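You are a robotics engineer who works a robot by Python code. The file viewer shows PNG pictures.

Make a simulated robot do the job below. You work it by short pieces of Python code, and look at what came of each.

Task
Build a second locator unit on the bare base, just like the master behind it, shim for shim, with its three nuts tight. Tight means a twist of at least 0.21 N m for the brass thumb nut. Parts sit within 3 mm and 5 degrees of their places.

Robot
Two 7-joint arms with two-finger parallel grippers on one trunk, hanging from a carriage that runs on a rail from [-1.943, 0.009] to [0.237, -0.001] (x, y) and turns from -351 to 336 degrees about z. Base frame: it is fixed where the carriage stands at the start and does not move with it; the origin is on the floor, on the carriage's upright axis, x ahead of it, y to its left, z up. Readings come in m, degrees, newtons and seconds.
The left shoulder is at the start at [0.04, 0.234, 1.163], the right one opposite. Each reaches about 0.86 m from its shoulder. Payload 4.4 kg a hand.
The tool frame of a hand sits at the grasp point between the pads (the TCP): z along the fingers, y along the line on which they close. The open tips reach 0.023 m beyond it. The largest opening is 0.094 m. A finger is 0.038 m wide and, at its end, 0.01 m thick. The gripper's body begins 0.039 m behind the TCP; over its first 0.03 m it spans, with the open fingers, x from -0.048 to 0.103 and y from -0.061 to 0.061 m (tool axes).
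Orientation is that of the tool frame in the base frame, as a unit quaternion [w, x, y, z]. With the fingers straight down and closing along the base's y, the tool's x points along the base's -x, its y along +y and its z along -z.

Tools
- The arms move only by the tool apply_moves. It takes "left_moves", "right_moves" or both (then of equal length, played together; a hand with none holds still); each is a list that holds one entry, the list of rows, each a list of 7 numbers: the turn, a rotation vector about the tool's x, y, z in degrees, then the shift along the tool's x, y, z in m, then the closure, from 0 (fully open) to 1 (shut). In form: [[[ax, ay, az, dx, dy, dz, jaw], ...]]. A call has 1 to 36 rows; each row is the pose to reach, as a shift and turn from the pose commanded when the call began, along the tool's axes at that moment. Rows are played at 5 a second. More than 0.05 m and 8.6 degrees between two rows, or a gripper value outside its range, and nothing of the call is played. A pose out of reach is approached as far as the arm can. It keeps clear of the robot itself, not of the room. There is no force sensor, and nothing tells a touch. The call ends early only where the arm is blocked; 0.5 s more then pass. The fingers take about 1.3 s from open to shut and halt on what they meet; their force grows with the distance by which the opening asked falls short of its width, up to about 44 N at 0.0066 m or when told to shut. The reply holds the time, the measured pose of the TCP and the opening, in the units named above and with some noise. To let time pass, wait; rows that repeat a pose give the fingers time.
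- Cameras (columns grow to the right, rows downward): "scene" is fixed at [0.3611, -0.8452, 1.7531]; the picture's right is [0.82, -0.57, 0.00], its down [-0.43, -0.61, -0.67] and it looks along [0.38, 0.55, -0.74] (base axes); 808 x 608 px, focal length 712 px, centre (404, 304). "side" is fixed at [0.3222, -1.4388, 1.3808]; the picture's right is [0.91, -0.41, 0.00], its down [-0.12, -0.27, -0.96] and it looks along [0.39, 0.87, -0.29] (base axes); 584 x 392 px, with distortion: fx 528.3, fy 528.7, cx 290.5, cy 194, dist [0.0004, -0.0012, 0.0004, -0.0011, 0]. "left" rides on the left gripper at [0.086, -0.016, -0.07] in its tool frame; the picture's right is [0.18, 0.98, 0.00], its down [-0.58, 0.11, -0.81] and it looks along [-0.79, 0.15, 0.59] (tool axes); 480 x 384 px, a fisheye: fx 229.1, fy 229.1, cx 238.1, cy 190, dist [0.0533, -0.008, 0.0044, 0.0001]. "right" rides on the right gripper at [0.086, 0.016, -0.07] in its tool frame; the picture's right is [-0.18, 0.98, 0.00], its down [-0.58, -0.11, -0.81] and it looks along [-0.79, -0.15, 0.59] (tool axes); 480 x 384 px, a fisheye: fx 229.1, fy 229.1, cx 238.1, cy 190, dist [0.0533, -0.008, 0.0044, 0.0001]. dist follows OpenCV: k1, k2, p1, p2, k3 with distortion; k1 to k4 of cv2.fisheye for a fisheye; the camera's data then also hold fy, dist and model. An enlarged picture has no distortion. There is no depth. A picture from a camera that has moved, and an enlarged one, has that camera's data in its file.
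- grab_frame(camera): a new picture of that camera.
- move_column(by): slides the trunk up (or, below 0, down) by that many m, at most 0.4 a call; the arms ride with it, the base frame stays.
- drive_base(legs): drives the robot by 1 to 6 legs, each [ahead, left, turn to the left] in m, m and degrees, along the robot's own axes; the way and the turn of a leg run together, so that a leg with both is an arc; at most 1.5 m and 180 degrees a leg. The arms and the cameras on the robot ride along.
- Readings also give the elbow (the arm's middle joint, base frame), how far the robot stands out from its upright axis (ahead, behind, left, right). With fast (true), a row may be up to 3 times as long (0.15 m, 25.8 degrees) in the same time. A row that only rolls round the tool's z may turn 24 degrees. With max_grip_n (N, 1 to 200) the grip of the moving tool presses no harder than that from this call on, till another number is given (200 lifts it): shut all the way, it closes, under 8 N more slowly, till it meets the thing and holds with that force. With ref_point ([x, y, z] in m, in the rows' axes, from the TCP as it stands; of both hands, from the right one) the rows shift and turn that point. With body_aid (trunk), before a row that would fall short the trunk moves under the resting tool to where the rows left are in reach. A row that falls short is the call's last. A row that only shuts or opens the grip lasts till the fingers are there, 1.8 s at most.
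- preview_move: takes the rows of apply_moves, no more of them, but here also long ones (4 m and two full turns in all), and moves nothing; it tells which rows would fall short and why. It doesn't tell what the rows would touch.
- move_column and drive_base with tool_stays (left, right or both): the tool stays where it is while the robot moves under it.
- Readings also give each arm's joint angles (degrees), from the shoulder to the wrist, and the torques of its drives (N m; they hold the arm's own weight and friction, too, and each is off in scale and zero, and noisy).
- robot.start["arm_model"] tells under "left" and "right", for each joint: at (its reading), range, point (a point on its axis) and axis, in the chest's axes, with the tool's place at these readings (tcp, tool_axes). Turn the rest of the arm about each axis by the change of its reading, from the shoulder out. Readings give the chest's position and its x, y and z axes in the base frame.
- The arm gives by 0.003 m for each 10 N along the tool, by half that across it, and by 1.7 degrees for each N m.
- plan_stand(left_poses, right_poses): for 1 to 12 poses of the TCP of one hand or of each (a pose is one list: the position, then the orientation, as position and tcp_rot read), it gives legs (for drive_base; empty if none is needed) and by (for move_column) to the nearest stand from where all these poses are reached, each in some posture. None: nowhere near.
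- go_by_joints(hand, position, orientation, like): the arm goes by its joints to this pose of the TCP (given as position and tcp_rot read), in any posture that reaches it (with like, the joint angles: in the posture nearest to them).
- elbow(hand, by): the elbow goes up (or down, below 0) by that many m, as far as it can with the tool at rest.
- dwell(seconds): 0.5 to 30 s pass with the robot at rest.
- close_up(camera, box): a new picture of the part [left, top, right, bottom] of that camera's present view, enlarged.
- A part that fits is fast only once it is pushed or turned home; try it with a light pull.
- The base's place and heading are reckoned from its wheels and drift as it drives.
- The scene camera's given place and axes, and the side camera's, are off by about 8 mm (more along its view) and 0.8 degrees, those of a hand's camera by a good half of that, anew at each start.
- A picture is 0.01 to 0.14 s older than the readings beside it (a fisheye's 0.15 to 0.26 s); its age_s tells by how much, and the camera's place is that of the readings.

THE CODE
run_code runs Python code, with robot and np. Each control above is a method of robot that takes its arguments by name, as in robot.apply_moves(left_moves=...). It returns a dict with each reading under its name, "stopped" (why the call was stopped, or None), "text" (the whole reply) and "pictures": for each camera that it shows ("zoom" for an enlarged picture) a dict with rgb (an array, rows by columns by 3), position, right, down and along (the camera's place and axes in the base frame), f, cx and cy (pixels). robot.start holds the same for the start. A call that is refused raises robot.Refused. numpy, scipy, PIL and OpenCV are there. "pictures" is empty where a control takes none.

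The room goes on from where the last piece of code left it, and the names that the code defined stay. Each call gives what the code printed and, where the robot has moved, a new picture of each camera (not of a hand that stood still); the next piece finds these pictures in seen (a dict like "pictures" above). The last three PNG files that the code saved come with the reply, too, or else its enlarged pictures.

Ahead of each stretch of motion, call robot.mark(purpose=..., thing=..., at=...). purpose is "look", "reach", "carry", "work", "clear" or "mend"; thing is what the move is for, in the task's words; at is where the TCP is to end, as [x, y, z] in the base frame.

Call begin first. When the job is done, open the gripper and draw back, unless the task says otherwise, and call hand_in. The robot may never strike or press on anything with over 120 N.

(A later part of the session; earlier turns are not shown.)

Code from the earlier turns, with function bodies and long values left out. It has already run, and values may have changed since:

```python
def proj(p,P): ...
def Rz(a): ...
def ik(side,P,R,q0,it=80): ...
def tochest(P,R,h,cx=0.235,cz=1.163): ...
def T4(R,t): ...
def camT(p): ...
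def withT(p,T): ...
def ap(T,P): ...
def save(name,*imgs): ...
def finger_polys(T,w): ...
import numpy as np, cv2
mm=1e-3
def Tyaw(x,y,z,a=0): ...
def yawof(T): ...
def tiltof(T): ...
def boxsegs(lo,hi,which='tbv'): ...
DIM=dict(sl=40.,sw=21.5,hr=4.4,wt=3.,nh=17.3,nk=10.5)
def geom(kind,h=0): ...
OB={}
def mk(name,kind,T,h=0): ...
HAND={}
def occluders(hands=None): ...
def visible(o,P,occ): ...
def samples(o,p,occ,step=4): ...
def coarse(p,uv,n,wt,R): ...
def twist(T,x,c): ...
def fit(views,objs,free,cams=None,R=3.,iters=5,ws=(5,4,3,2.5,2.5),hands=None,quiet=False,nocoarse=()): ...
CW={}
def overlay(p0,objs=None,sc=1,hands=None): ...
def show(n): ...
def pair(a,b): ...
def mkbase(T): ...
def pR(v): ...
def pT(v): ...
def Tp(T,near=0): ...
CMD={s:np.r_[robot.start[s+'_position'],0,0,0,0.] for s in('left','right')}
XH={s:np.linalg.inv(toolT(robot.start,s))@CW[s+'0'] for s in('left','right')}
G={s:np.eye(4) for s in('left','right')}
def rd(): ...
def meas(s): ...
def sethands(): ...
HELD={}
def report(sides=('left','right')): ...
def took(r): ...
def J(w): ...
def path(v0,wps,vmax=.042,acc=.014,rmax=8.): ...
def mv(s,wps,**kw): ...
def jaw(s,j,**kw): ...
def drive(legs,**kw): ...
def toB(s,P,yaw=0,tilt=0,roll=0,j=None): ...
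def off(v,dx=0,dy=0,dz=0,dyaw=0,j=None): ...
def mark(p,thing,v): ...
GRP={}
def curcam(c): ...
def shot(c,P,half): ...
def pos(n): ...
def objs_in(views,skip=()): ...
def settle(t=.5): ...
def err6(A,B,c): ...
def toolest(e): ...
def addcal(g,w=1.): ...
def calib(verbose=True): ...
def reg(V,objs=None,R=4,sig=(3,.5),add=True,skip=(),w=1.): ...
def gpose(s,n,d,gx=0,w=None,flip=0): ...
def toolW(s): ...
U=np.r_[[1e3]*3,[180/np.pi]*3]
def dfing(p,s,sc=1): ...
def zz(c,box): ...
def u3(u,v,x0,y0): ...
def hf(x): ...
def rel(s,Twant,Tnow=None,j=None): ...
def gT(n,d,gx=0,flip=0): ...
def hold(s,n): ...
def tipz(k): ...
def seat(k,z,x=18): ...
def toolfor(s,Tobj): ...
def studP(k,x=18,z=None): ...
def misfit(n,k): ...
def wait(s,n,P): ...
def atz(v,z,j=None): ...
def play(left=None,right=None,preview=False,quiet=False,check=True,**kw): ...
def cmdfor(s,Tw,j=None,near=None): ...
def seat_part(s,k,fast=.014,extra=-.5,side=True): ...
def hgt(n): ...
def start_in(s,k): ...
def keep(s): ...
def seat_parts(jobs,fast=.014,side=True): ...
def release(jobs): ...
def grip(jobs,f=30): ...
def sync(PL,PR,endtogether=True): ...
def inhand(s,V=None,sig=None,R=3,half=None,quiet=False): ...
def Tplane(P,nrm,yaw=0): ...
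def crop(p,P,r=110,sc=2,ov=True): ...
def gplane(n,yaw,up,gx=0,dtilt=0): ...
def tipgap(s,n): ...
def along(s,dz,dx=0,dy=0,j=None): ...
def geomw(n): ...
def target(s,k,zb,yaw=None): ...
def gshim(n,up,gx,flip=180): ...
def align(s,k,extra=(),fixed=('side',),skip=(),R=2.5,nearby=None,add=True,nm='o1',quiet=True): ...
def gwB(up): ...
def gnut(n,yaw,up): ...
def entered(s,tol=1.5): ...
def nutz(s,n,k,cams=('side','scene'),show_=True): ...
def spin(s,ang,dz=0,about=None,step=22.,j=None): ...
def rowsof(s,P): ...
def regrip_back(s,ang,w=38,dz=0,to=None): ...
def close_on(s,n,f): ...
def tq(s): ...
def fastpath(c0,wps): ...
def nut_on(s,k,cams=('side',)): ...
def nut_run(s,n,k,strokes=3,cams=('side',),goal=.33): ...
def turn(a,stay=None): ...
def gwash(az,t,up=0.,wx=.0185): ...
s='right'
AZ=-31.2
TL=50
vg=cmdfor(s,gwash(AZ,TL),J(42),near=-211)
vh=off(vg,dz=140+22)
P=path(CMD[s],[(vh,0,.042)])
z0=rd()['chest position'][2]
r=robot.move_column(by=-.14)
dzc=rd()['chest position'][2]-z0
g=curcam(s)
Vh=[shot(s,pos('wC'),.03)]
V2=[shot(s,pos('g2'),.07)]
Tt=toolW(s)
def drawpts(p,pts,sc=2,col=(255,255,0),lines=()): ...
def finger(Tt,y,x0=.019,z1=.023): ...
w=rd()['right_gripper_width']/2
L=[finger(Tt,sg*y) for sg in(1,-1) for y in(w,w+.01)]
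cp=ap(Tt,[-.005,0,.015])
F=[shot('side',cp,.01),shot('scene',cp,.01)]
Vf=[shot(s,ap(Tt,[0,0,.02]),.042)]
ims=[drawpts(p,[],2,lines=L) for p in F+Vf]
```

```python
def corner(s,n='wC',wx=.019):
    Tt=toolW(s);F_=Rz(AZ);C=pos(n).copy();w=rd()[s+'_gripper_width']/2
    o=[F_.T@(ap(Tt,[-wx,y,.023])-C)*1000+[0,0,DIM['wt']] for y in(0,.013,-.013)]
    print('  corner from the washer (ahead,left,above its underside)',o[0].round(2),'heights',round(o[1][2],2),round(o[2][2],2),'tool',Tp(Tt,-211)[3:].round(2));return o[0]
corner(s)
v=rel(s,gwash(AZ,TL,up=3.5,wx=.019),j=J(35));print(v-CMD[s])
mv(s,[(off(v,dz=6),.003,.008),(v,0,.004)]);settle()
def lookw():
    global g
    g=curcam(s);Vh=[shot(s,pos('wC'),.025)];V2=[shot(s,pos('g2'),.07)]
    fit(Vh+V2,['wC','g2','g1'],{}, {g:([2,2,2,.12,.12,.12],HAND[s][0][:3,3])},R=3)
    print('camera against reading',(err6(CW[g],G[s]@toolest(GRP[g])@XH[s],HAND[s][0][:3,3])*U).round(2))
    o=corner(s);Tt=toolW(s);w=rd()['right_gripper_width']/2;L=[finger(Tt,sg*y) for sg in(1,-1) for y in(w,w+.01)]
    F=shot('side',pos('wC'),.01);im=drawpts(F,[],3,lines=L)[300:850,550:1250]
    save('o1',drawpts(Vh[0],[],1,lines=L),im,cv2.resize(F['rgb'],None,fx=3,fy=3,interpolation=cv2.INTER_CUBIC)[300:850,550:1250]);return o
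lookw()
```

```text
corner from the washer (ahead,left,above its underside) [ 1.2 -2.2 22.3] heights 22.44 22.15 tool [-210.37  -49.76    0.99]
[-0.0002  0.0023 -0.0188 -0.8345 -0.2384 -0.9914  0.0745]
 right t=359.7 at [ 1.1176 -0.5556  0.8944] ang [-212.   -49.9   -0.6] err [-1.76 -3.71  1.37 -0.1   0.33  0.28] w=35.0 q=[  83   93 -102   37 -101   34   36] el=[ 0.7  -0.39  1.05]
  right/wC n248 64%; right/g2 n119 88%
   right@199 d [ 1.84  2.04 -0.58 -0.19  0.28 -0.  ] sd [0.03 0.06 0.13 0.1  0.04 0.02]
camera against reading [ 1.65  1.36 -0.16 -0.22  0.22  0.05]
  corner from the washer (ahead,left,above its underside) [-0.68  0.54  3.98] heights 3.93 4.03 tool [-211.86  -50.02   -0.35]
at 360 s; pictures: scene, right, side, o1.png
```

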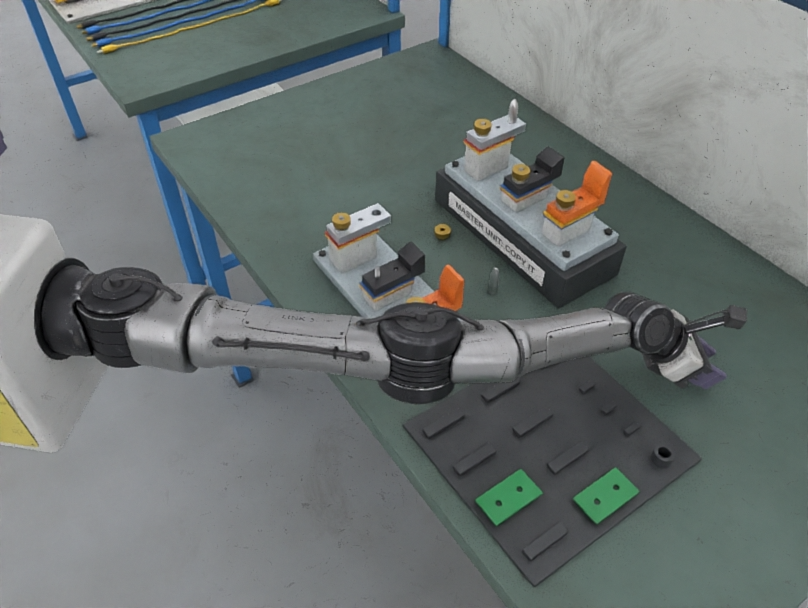

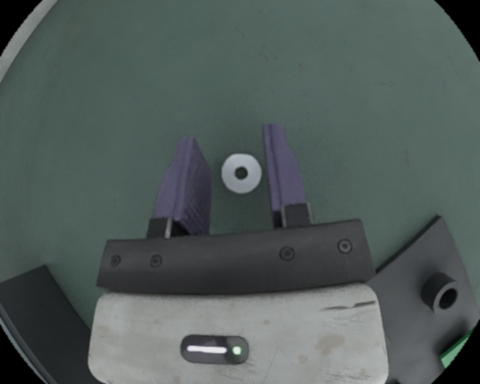

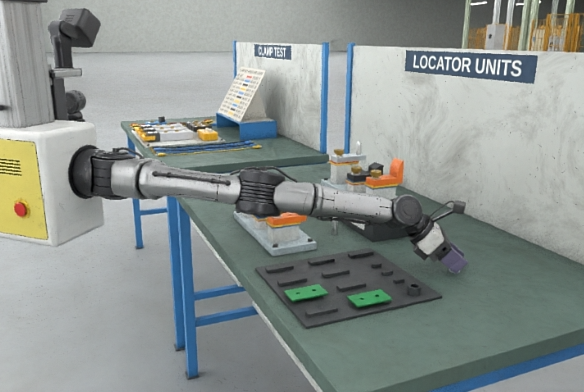

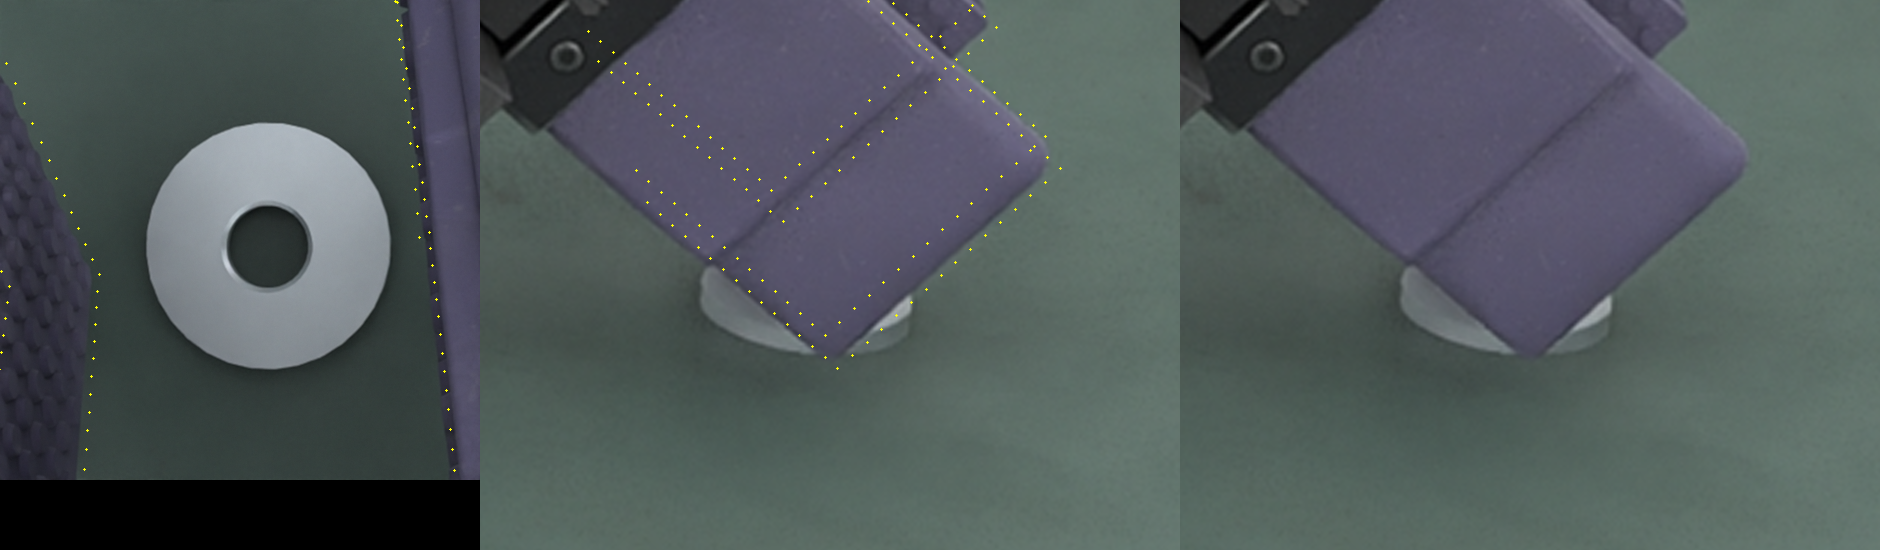

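```python
d=Rz(AZ)@[.6,-.4,-5.3];v=off(CMD[s],*d)
mv(s,[(v,0,.0025)]);settle();lookw();print(rd()['right_joint torques'])
```

```text
right t=361.2 at [ 1.1184 -0.554   0.8898] ang [-212.2  -49.9   -0.8] err [-1.26 -1.46  2.07 -0.33  0.37  0.05] w=35.1 q=[  82   92 -103   36 -100   33   36] el=[ 0.71 -0.4   1.05]
  right/wC n246 62%; right/g2 n161 78%
   right@201 d [ 1.44 -0.15 -0.52 -0.16  0.11  0.03] sd [0.03 0.05 0.13 0.1  0.04 0.02]
camera against reading [ 1.32 -0.31 -0.44 -0.06  0.15  0.03]
  corner from the washer (ahead,left,above its underside) [-0.02  0.34 -0.57] heights -0.64 -0.5 tool [-212.03  -49.89   -0.49]
[3.7, 3.25, 4.45, -3.12, -0.25, -0.67, -0.1]
at 362 s; pictures: scene, right, side, o1.png
```

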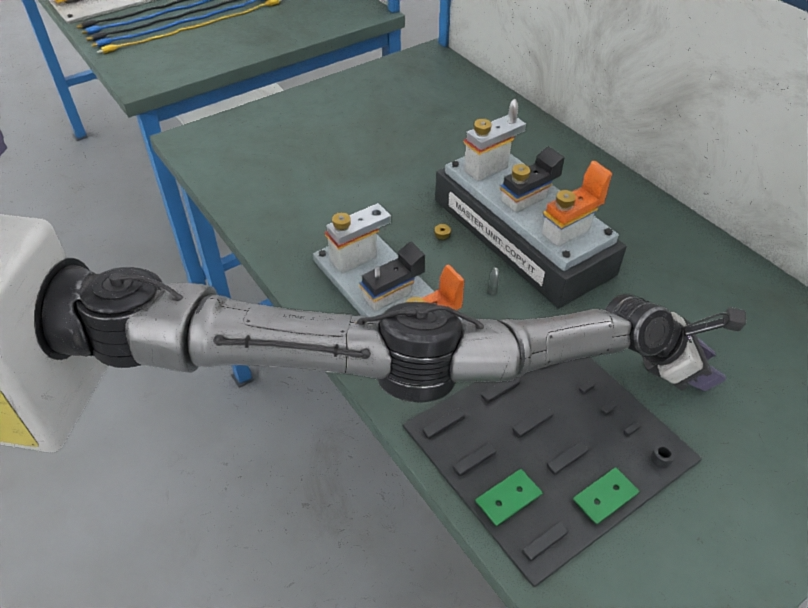

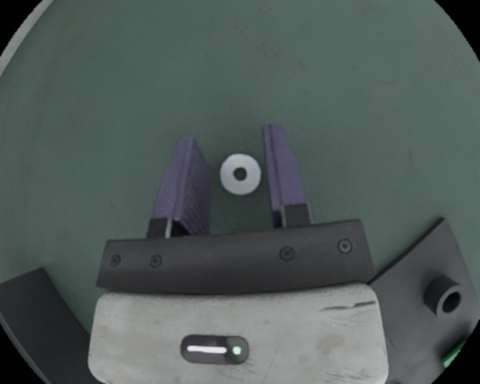

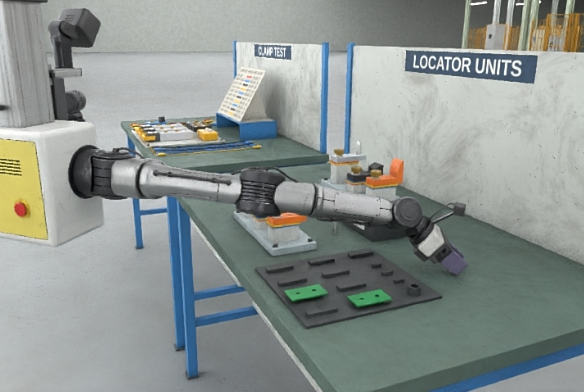

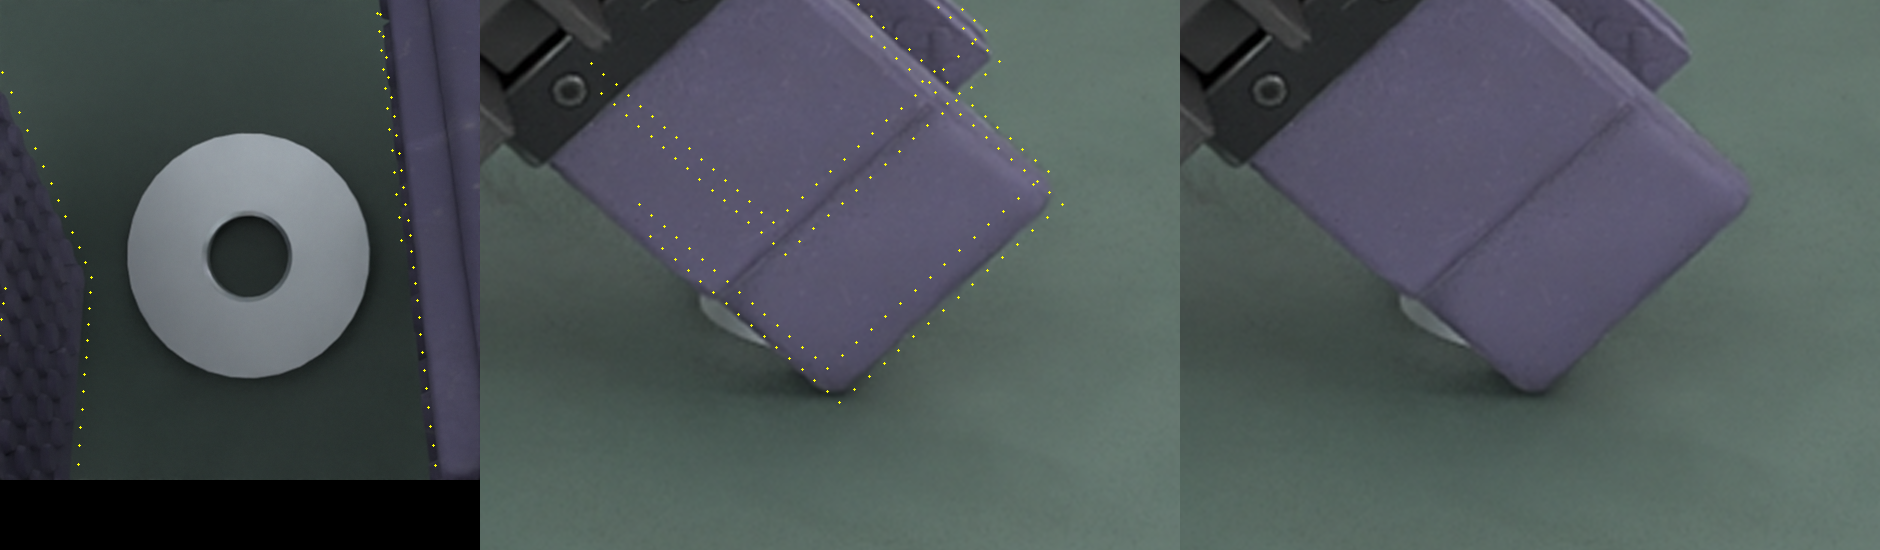

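```python
play(right=[off(CMD[s],j=1)],max_grip_n=14);settle()
print(rd()['right_gripper_width'])
hold(s,'wC');T_before=OB['wC']['T'].copy()
def washerin(sig=(2,2,1.5,6,6,0),R=3,side=True,quiet=False):
    n='wC';g=curcam(s);OB[n]['T']=toolW(s)@HELD[s][1];HAND[s]=(toolW(s),HAND[s][1])
    V=[shot(s,pos(n),.02)];fit(V,[n],{n:sig},R=R,quiet=quiet);HELD[s]=(n,np.linalg.inv(toolW(s))@OB[n]['T'])
    Tt=toolW(s);az=Tp(Tt,CMD[s][3])[3]+180;F_=Rz(az);o=F_.T@(pos(n)-ap(Tt,[-.019,0,.023]))*1000;nn=F_.T@OB[n]['T'][:3,2]
    print('  washer top from the corner (ahead,left,up)',o.round(2),'lean (ahead,left)',np.degrees(nn[:2]).round(1),'w',rd()['right_gripper_width'])
    ims=[overlay(V[0]),V[0]['rgb']]
    if side: ims.append(crop(shot('side',pos(n),.01),pos(n),80,3))
    save('o1',*ims);return V
washerin();
```

```text
right t=363.4 at [ 1.1179 -0.5549  0.8906] ang [-212.   -50.1   -0.5] err [-1.76 -2.36  2.87 -0.1   0.15  0.37] w=23.5 q=[  82   92 -103   36  -99   32   36] el=[ 0.71 -0.39  1.05]
0.0236
  right/wC n184 59%
   wC d [ 0.71 -2.8   2.41 11.25 -7.27  0.  ] sd [0.03 0.03 0.16 0.77 0.73 0.  ]
  washer top from the corner (ahead,left,up) [ 3.38 -0.7   4.74] lean (ahead,left) [ -0.2 -13.3] w 0.0236
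at 364 s; pictures: scene, right, side, o1.png
```

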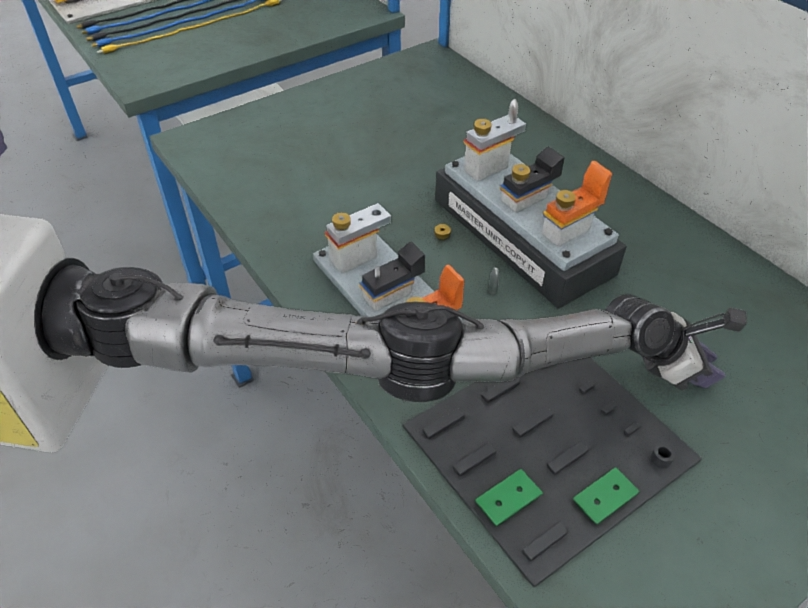

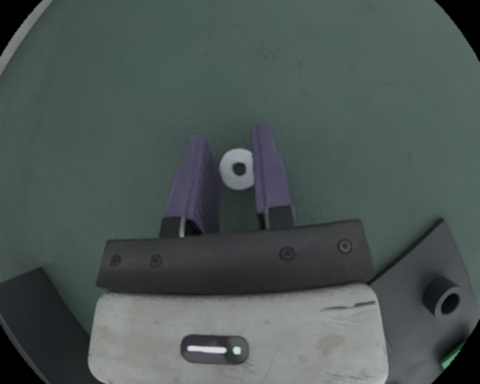

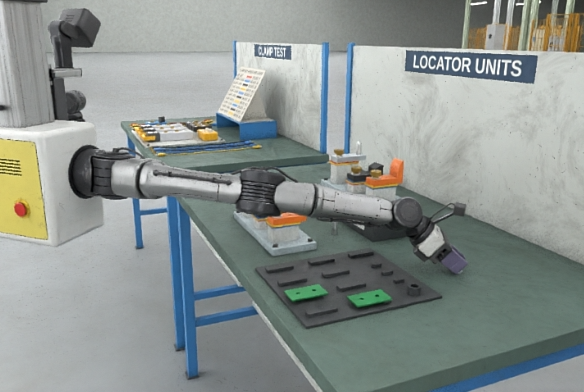

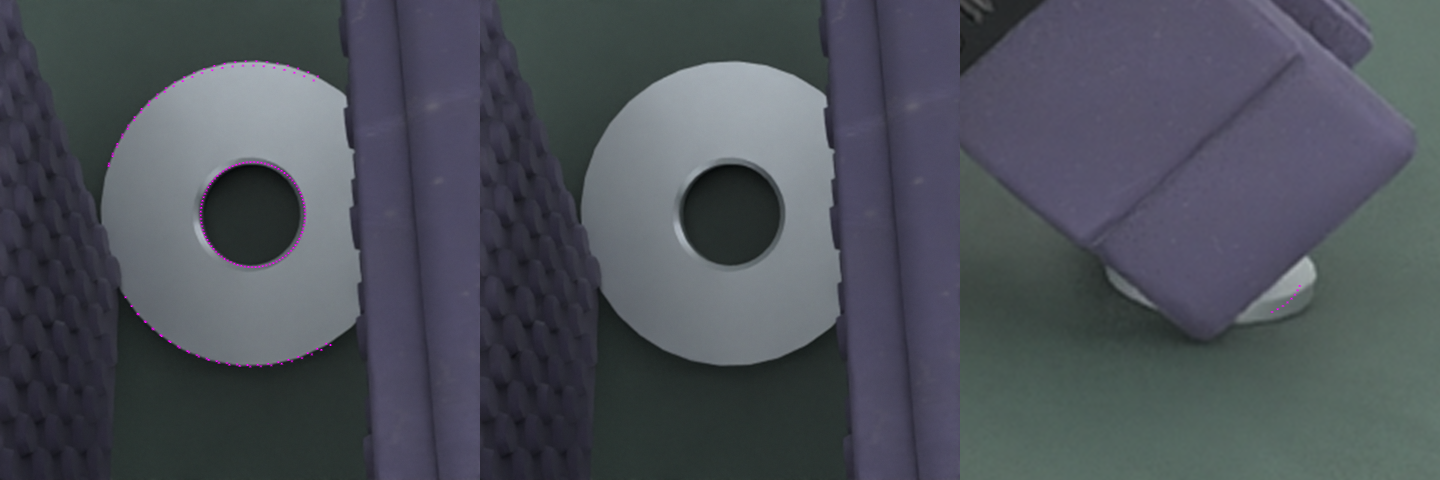

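```python
OB['wC']['T']=T_before.copy();OB['wC']['T'][:3,3]+=Rz(AZ)@[.003,0,0]
Vh=[shot(s,pos('wC'),.02)];F=[shot('side',pos('wC'),.01)];V2=[shot(s,pos('g2'),.07)];g=curcam(s)
fit(Vh+F+V2,['wC','g2'],{'wC':(2,2,.3,1,1,0)},{g:([1,1,1,.1,.1,.1],HAND[s][0][:3,3])},R=2)
print(pos('wC'),Rz(-AZ)@(pos('wC')-T_before[:3,3])*1000,tiltof(OB['wC']['T']));corner(s);print(rd()['right_gripper_width'],rd()['time'])
save('o1',overlay(Vh[0],sc=2));save('o2',crop(F[0],pos('wC'),70,6),crop(F[0],pos('wC'),70,6,False))
```

```text
right/wC n168 52%; right/g2 n163 81%
   wC d [-0.66 -1.94  0.21  0.    0.55  0.  ] sd [0.3  0.24 0.19 0.67 0.62 0.  ]
   right@203 d [ 0.92 -1.11 -1.39 -0.04  0.12 -0.06] sd [0.3  0.24 0.23 0.09 0.04 0.05]
[ 1.1296 -0.5618  0.86  ] [ 3.435  -2.0008  0.2075] [ 0.5502 -0.0044]
  corner from the washer (ahead,left,above its underside) [-3.42  0.2  -0.85] heights -0.93 -0.76 tool [-212.1   -49.93   -0.6 ]
0.0236 363.9
at 364 s; pictures: o1.png, o2.png
```

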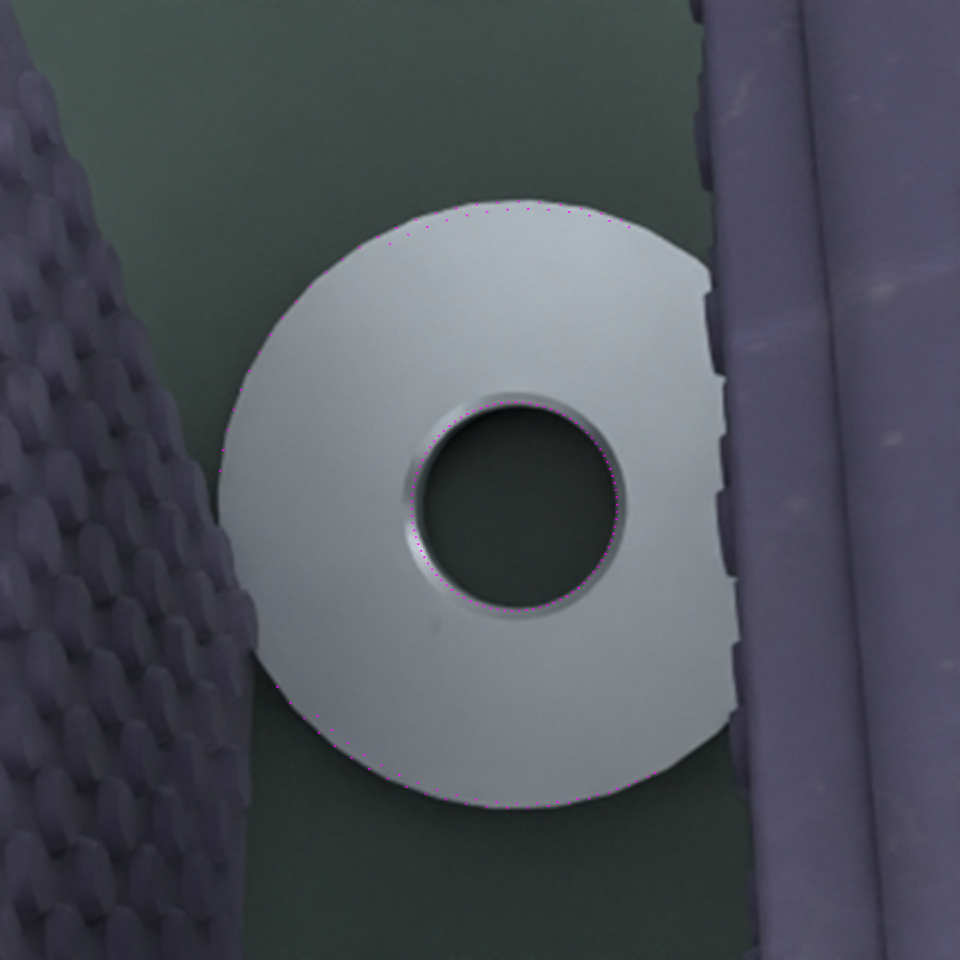

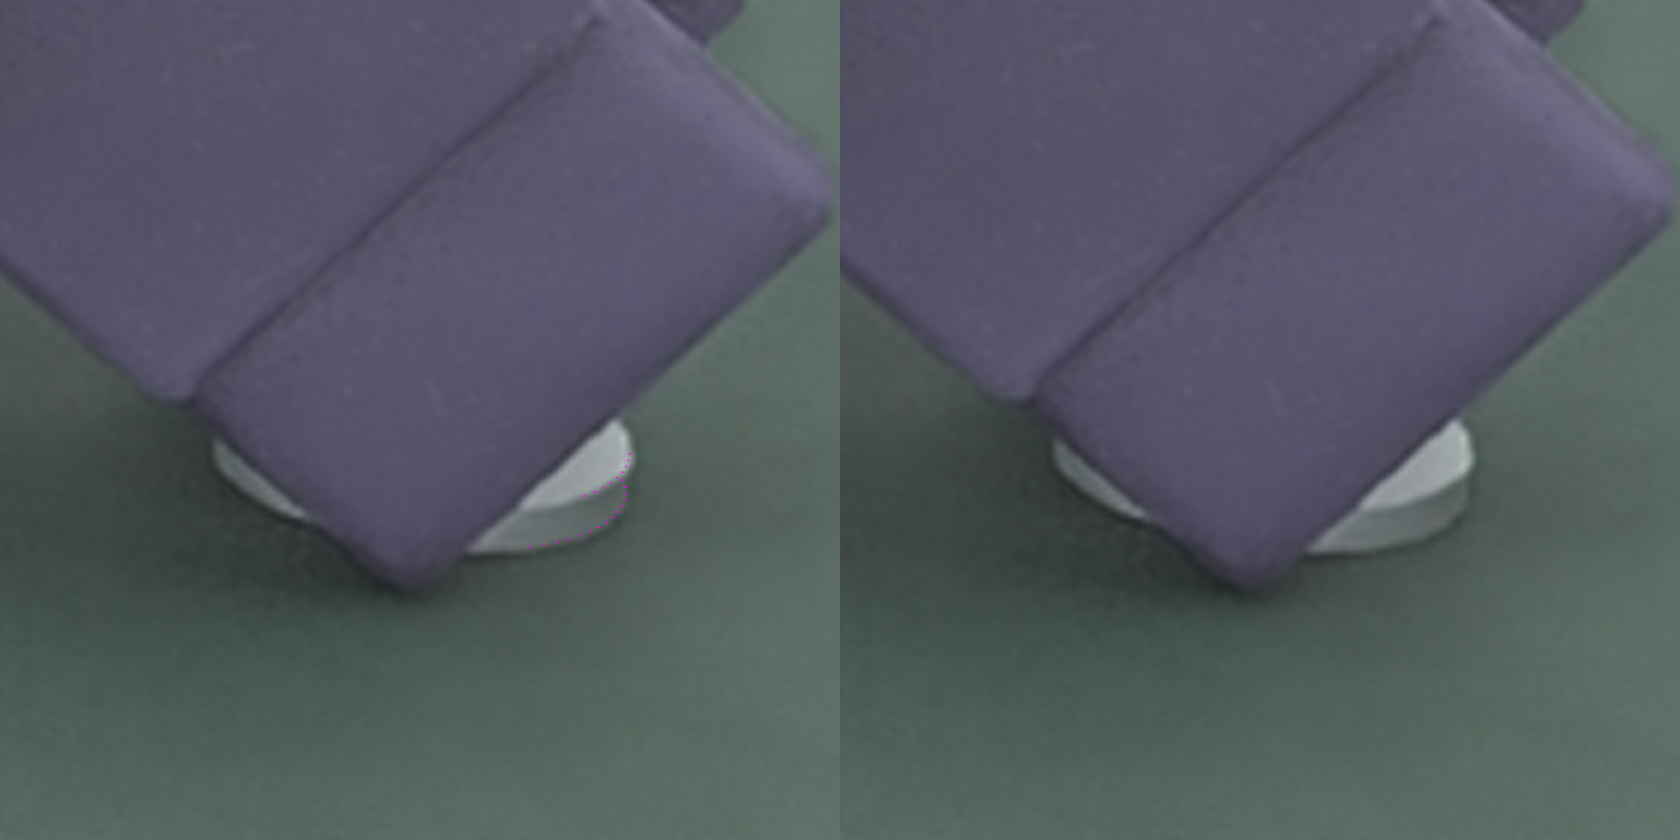

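```python
HELD[s]=('wC',np.linalg.inv(toolW(s))@OB['wC']['T'])
mark('carry','washer',np.array([.79,-.154,.96]))
v=off(CMD[s],dz=9);mv(s,[(v,0,.004)]);settle()
def washerin(sig=(2,2,1,3,3,0),R=3,cams=('side',),quiet=False):
    n='wC';g=curcam(s);OB[n]['T']=toolW(s)@HELD[s][1];HAND[s]=(toolW(s),HAND[s][1])
    V=[shot(s,pos(n),.02)];F=[shot(c,pos(n),.01) for c in cams];fit(V,[n],{n:sig},R=R,quiet=quiet);HELD[s]=(n,np.linalg.inv(toolW(s))@OB[n]['T'])
    Tt=toolW(s);az=Tp(Tt,CMD[s][3])[3]+180;F_=Rz(az);o=F_.T@(pos(n)-ap(Tt,[-.019,0,.023]))*1000;nn=F_.T@OB[n]['T'][:3,2]
    print('  washer top from the corner (ahead,left,up)',o.round(2),'lean (ahead,left)',np.degrees(nn[:2]).round(1),'w',rd()['right_gripper_width'])
    save('o1',overlay(V[0]),V[0]['rgb'],*[crop(p,pos(n),70,4) for p in F]);return V
washerin(sig=(2,2,.5,2,2,0));
```

```text
right t=364.7 at [ 1.1185 -0.5552  0.8975] ang [-212.1  -50.    -0.8] err [-1.16 -2.66  0.77 -0.2   0.26  0.08] w=23.6 q=[  83   93 -101   36 -101   34   35] el=[ 0.7  -0.39  1.05]
  right/wC n171 57%
   wC d [-0.18 -0.35  0.73  5.79 -0.52  0.  ] sd [0.03 0.03 0.18 0.98 0.88 0.  ]
  washer top from the corner (ahead,left,up) [ 3.46 -0.54  4.68] lean (ahead,left) [ 3.1 -5. ] w 0.0236
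at 365 s; pictures: scene, right, side, o1.png
```

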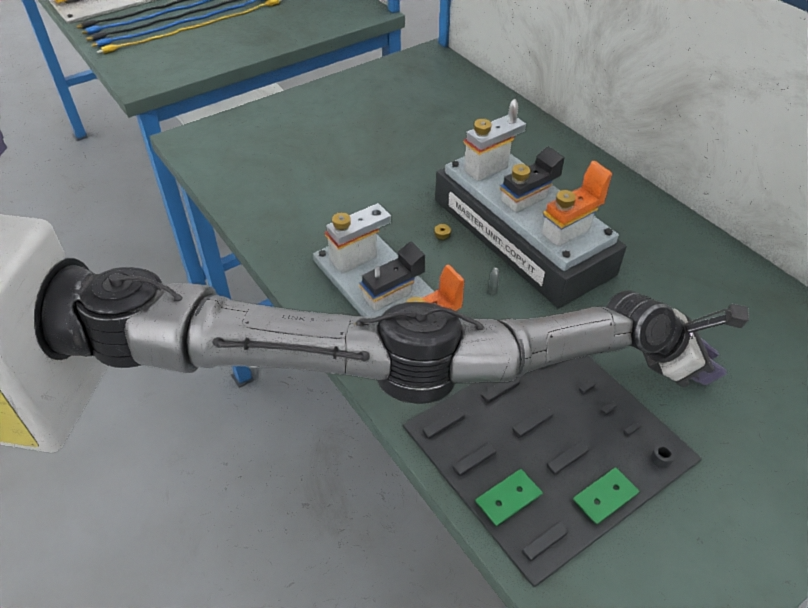

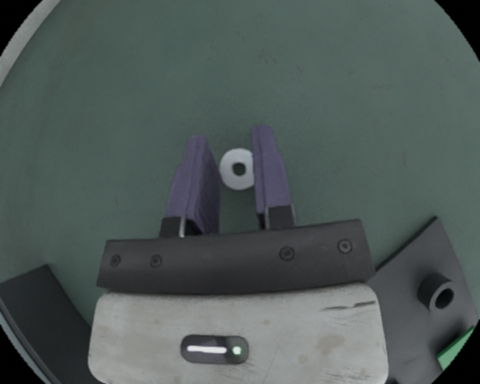

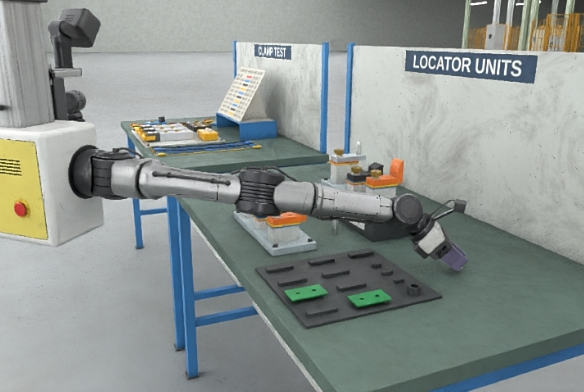

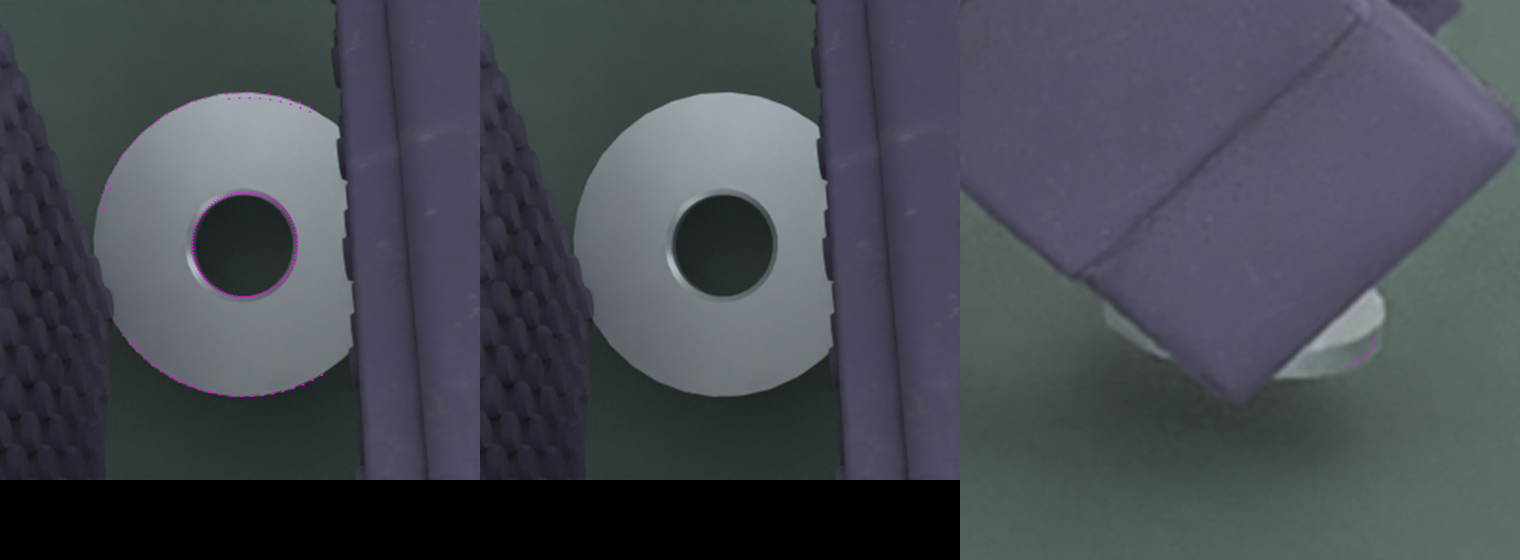

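```python
Tt=toolW(s);P_=pos('wC').copy();P_[2]-=.0007
OB['wC']['T']=Tplane(P_,[0,0,1.],0);HELD[s]=('wC',np.linalg.inv(Tt)@OB['wC']['T'])
washerin(sig=(1,1,.05,.1,.1,0),R=1.5);HW0=HELD[s][1].copy()
z0=rd()['chest position'][2]
r=robot.move_column(by=.15);took(r);dzc=rd()['chest position'][2]-z0;print(r.get('stopped'),dzc)
for k in CMD: CMD[k][2]+=dzc
report();print(rd()['chest position'])
def twash(zb,az=0):
    R=pR([0,0,0,az-180,-TL,0]);C=seat(2,zb+DIM['wt']*mm,0)[:3,3];return T4(R,C-R@HELD[s][1][:3,3])
vh=cmdfor(s,twash(tipz(2)+.006),near=-180);print(vh)
P=path(CMD[s],[(np.array([.90,-.33,1.075,-195,-TL,0,1]),.08,.04),(atz(vh,1.06),.04,.035),(off(vh,dz=15),0,.018),(vh,0,.01)]);print(len(P))
play(right=P,preview=True)
play(right=np.vstack([P[::2],[off(vh,dz=-10),off(vh,dz=-32)]]),preview=True) if 0 else None
q=np.array(rd()['right_joint angles']);cz=rd()['chest position'][2]
for v in list(P[::3])+[off(vh,dz=-32)]:
    Pc,Rc=tochest(v[:3],pR(v),45.7,cx=.2324,cz=cz);q,e=ik('right',Pc,Rc,q);print(v[:3].round(3),q.round(0),round(e,4))
```

```text
right/wC n171 41%
   wC d [ 0.1   0.26  0.01 -0.    0.    0.  ] sd [0.02 0.02 0.05 0.1  0.1  0.  ]
  washer top from the corner (ahead,left,up) [ 3.41 -0.27  3.99] lean (ahead,left) [0. 0.] w 0.0236
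None 0.14959999999999996
 left t=367.6 at [0.3639 0.4659 1.1617] ang [45.6  0.3  0.1] err [ 0.14 -0.13  1.7  -0.26  0.3   0.12] w=55.9 q=[  95   54  -76  121  102 -104   70] el=[0.06 0.56 1.24]
 right t=367.6 at [ 1.1175 -0.5545  1.0464] ang [-212.   -49.9   -0.6] err [-2.16 -1.96  0.07 -0.1   0.33  0.28] w=23.6 q=[  84   93 -102   36 -101   34   35] el=[ 0.7  -0.39  1.2 ]
[0.232, -0.0007, 1.2097]
[   0.7896   -0.1524    0.9888 -179.8857  -49.9786    0.1301    1.    ]
20
20 rows: right hand would fall short: row 14, 15, 16, 17, 18, 19, 20 (row 14: joint 4 at its end (1 is at the shoulder); short by 0.012 m and 1.0 degrees; the last pose is in reach with the trunk moved by 0.05 m; with body_aid the robot looks for a place from which the rows are in reach)
[ 1.114 -0.546  1.047] [  84.   95. -101.   41. -105.   34.   39.] 0.0
[ 1.047 -0.479  1.056] [  83.  111.  -95.   77. -127.   44.   60.] 0.0
[ 0.965 -0.396  1.066] [  83.  121.  -94.  105. -136.   53.   70.] 0.0
[ 0.891 -0.312  1.072] [  83.  125.  -93.  126. -141.   61.   78.] 0.0
[ 0.835 -0.225  1.066] [  84.  122.  -95.  141. -147.   70.   85.] 0.0
[ 0.792 -0.156  1.042] [ 106.  114. -117.  141. -150.   77.   81.] 0.046
[ 0.79  -0.152  0.996] [ 125.  121. -138.  141. -160.   79.   76.] 0.0341
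[ 0.79  -0.152  0.957] [ 139.  132. -147.  141. -160.   82.   63.] 0.0441
at 368 s; pictures: scene, right, left, side, o1.png
```

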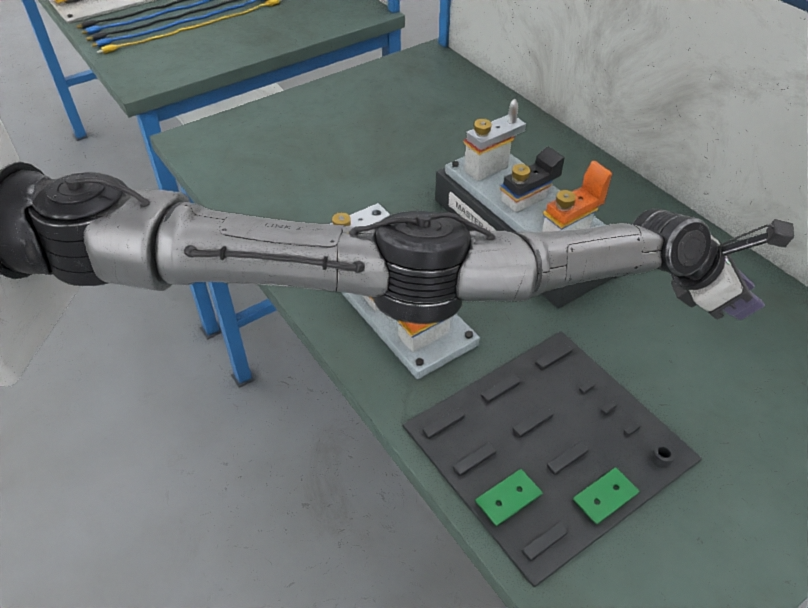

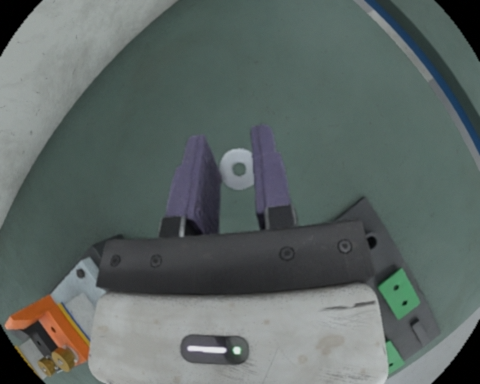

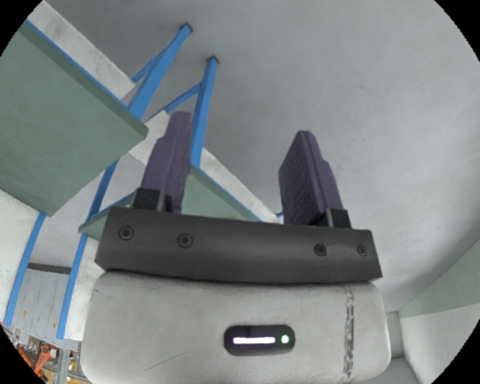

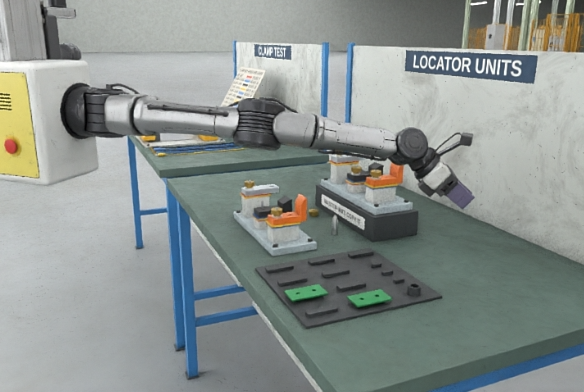

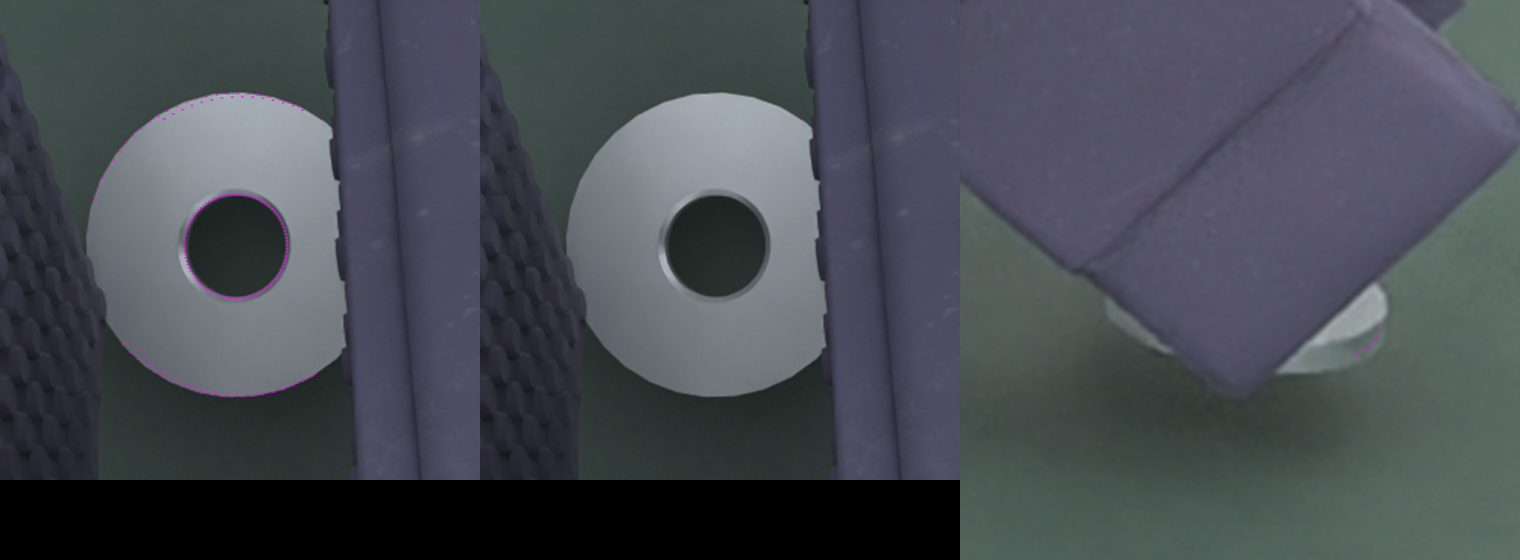

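```python
mark('carry','washer',off(vh,dz=-30))
mv(s,[(np.array([.865,-.26,1.062,-188,-TL,0,1]),0,.036)])
turn(-25.5,'right')
washerin(sig=(1,1,.05,.1,.1,0),R=1.5,cams=());print((err6(HELD[s][1],HW0,HW0[:3,3])*U).round(2))
g=curcam(s)
V=[shot(s,studP(3,z=60),.06),shot(s,studP(2,z=50),.06),shot(s,studP(1,z=70),.06),shot(s,pos('nut3'),.05)]
save('o2',*[overlay(p) for p in V])
```

```text
right t=370.8 at [ 0.8644 -0.2616  1.0629] ang [-188.3  -50.    -0.1] err [-0.6  -1.6   0.9  -0.25 -0.05 -0.06] w=23.6 q=[  84  123  -95  134 -145   65   82] el=[ 0.54 -0.49  1.23]
carriage [ 0.2308 -0.0047 45.7   ] -> [ 0.2316  0.0033 20.2   ] [0.2341, -0.0016, 1.2136] None
 left t=375.4 at [0.5526 0.3655 1.1626] ang [20.4  0.3 -0.1] err [ 0.67  0.95  2.6  -0.01  0.34 -0.06] w=55.9 q=[  95   54  -76  122  102 -103   70] el=[0.32 0.58 1.24]
 right t=375.4 at [ 0.8644 -0.2605  1.0618] ang [-188.   -50.     0.2] err [-0.6  -0.5  -0.2  -0.01  0.05  0.19] w=23.6 q=[  82   80  -89  122 -144   72   81] el=[ 0.56 -0.51  1.2 ]
  right/wC n170 52%
   wC d [ 0.02  0.08  0.01 -0.01  0.01  0.  ] sd [0.01 0.02 0.05 0.1  0.1  0.  ]
  washer top from the corner (ahead,left,up) [ 3.41 -0.18  4.  ] lean (ahead,left) [-0.   0.5] w 0.0236
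[ 0.01 -0.09  0.   -0.01 -0.01 -0.01]
at 375 s; pictures: scene, right, left, side, o1.png, o2.png
```

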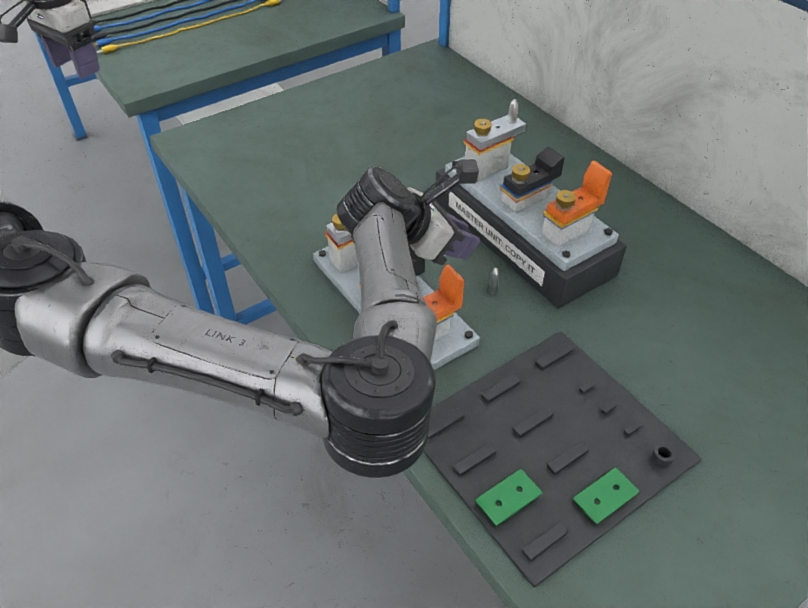

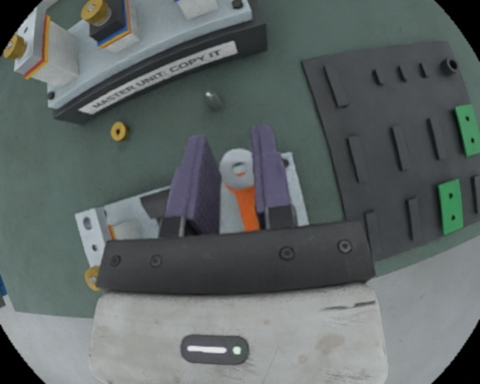

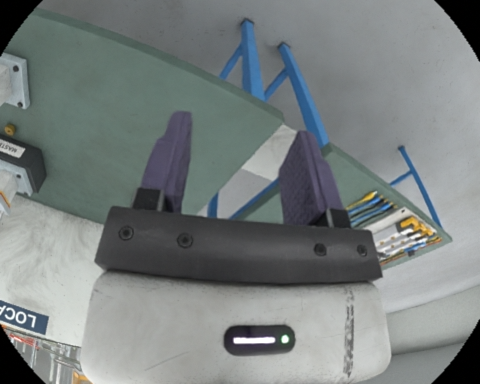

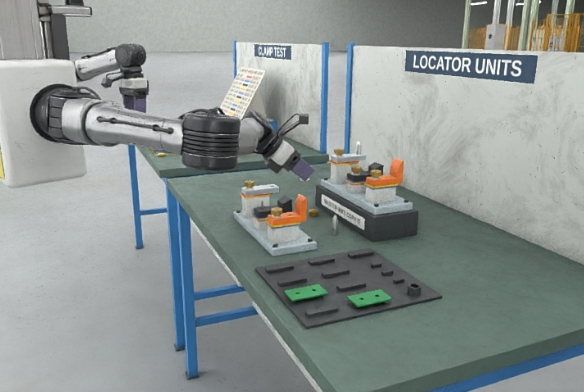

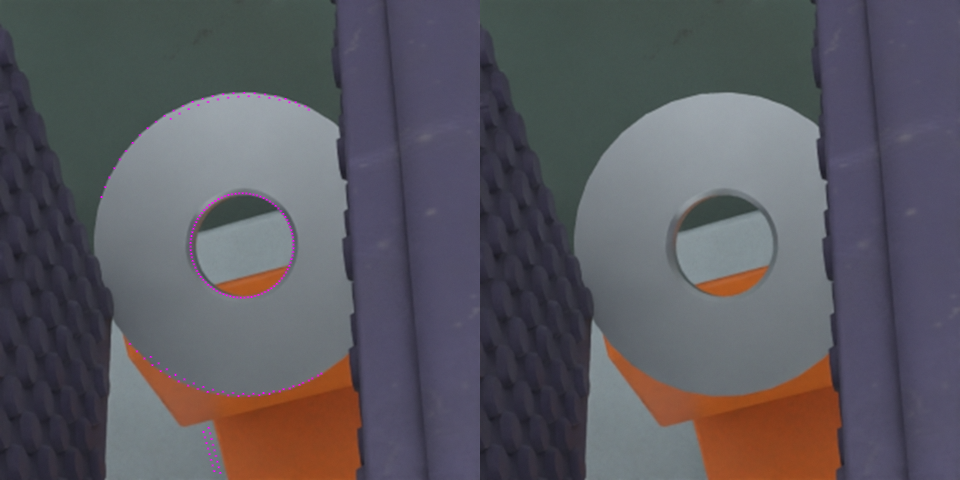

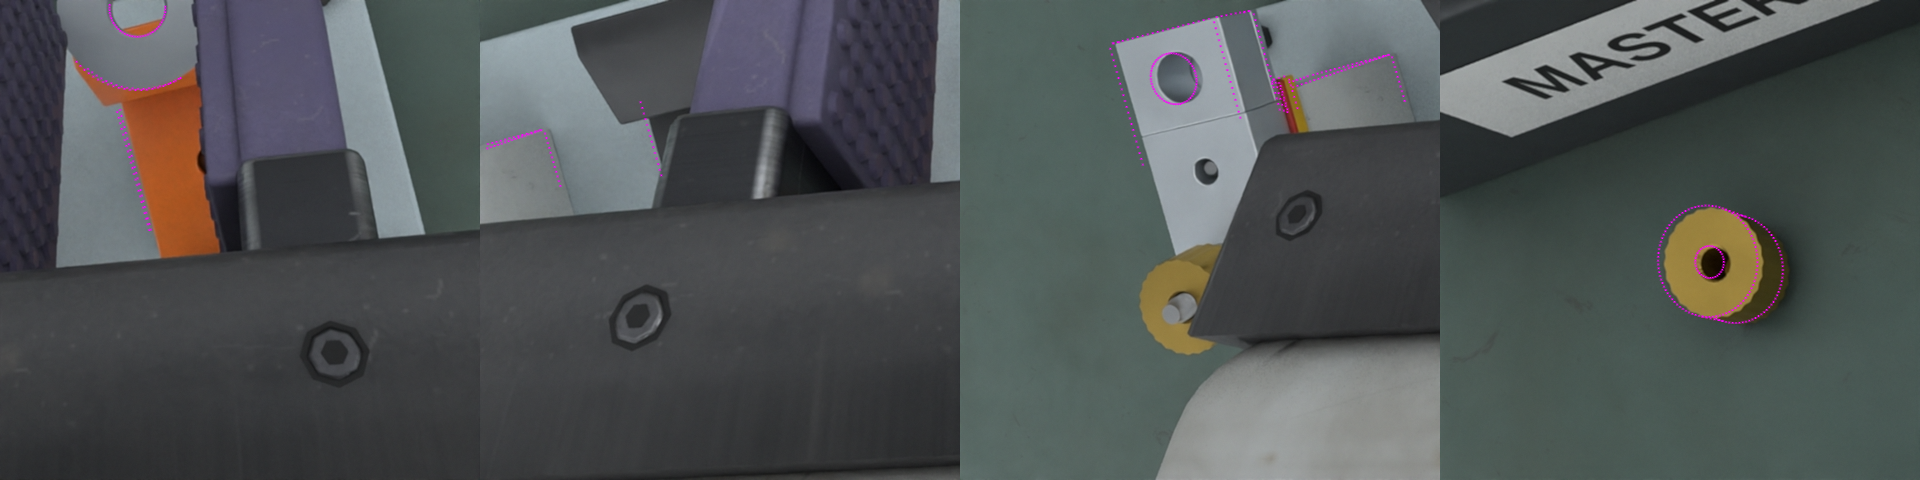

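```python
V=V[2:]+[shot(s,pos('g1'),.06),shot(s,pos('g2'),.06),shot(s,pos('pin')-[0,0,.03],.05)]
reg(V,R=5,sig=(4,.3),skip=('wC',));calib()
vh=cmdfor(s,twash(tipz(2)+.006),near=-180);print(vh)
P=path(CMD[s],[(off(atz(vh,1.045),dx=4),.04,.03),(off(vh,dz=15),0,.016),(vh,0,.008)]);print(len(P))
play(right=path(CMD[s],[(off(atz(vh,1.045),dx=4),.04,.03),(off(vh,dz=-32,dx=-3),0,.03)]),preview=True)
play(right=P);settle()
g=curcam(s);washerin(sig=(1,1,.05,.1,.1,0),R=1.5);print((err6(HELD[s][1],HW0,HW0[:3,3])*U).round(2))
V=[shot(s,studP(3,z=60),.06),shot(s,studP(2,x=25,z=50),.05),shot(s,studP(1,z=70),.06),shot(s,pos('nut3'),.05)]
save('o2',*[overlay(p) for p in V])
```

```text
right/tall n59 59%; right/silver n152 87%; right/nut3 n188 89%; right/g1 n200 91%; right/g1 n42 66%; right/g2 n182 99%; right/pin n136 27%
   right@209 d [0.37 0.31 1.94 0.01 0.06 0.01] sd [0.08 0.1  0.04 0.02 0.02 0.01]
 XH {'left': array([ 89.01, -17.64, -74.58]), 'right': array([ 92.36,  19.42, -72.61])} G [ 3.31 -0.7  -3.29  0.08 -0.02 -0.01]
  res left@188 [-0.18 -0.57  0.26  0.06  0.07  0.17]
  res right@194 [ 0.   -0.03  1.04  0.06  0.13  0.01]
  res right@209 [-0.    0.01  0.82 -0.01  0.05  0.  ]
[   0.7897   -0.1529    0.9888 -179.8946  -49.9783    0.1291    1.    ]
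10
9 rows: every row is in reach
 right t=378.0 at [ 0.7892 -0.153   0.9901] ang [-180.2  -49.8   -0.1] err [-0.5  -0.06  1.31 -0.27  0.18 -0.2 ] w=23.6 q=[  74   68  -95  133 -158   81   96] el=[ 0.62 -0.47  1.16]
  right/wC n170 34%
   wC d [ 0.03 -0.12  0.02  0.01 -0.    0.  ] sd [0.02 0.03 0.05 0.1  0.1  0.  ]
  washer top from the corner (ahead,left,up) [ 3.45 -0.31  4.01] lean (ahead,left) [0.1 0.4] w 0.0236
[ 0.04  0.04  0.01 -0.   -0.01 -0.  ]
at 379 s; pictures: scene, right, side, o1.png, o2.png
```

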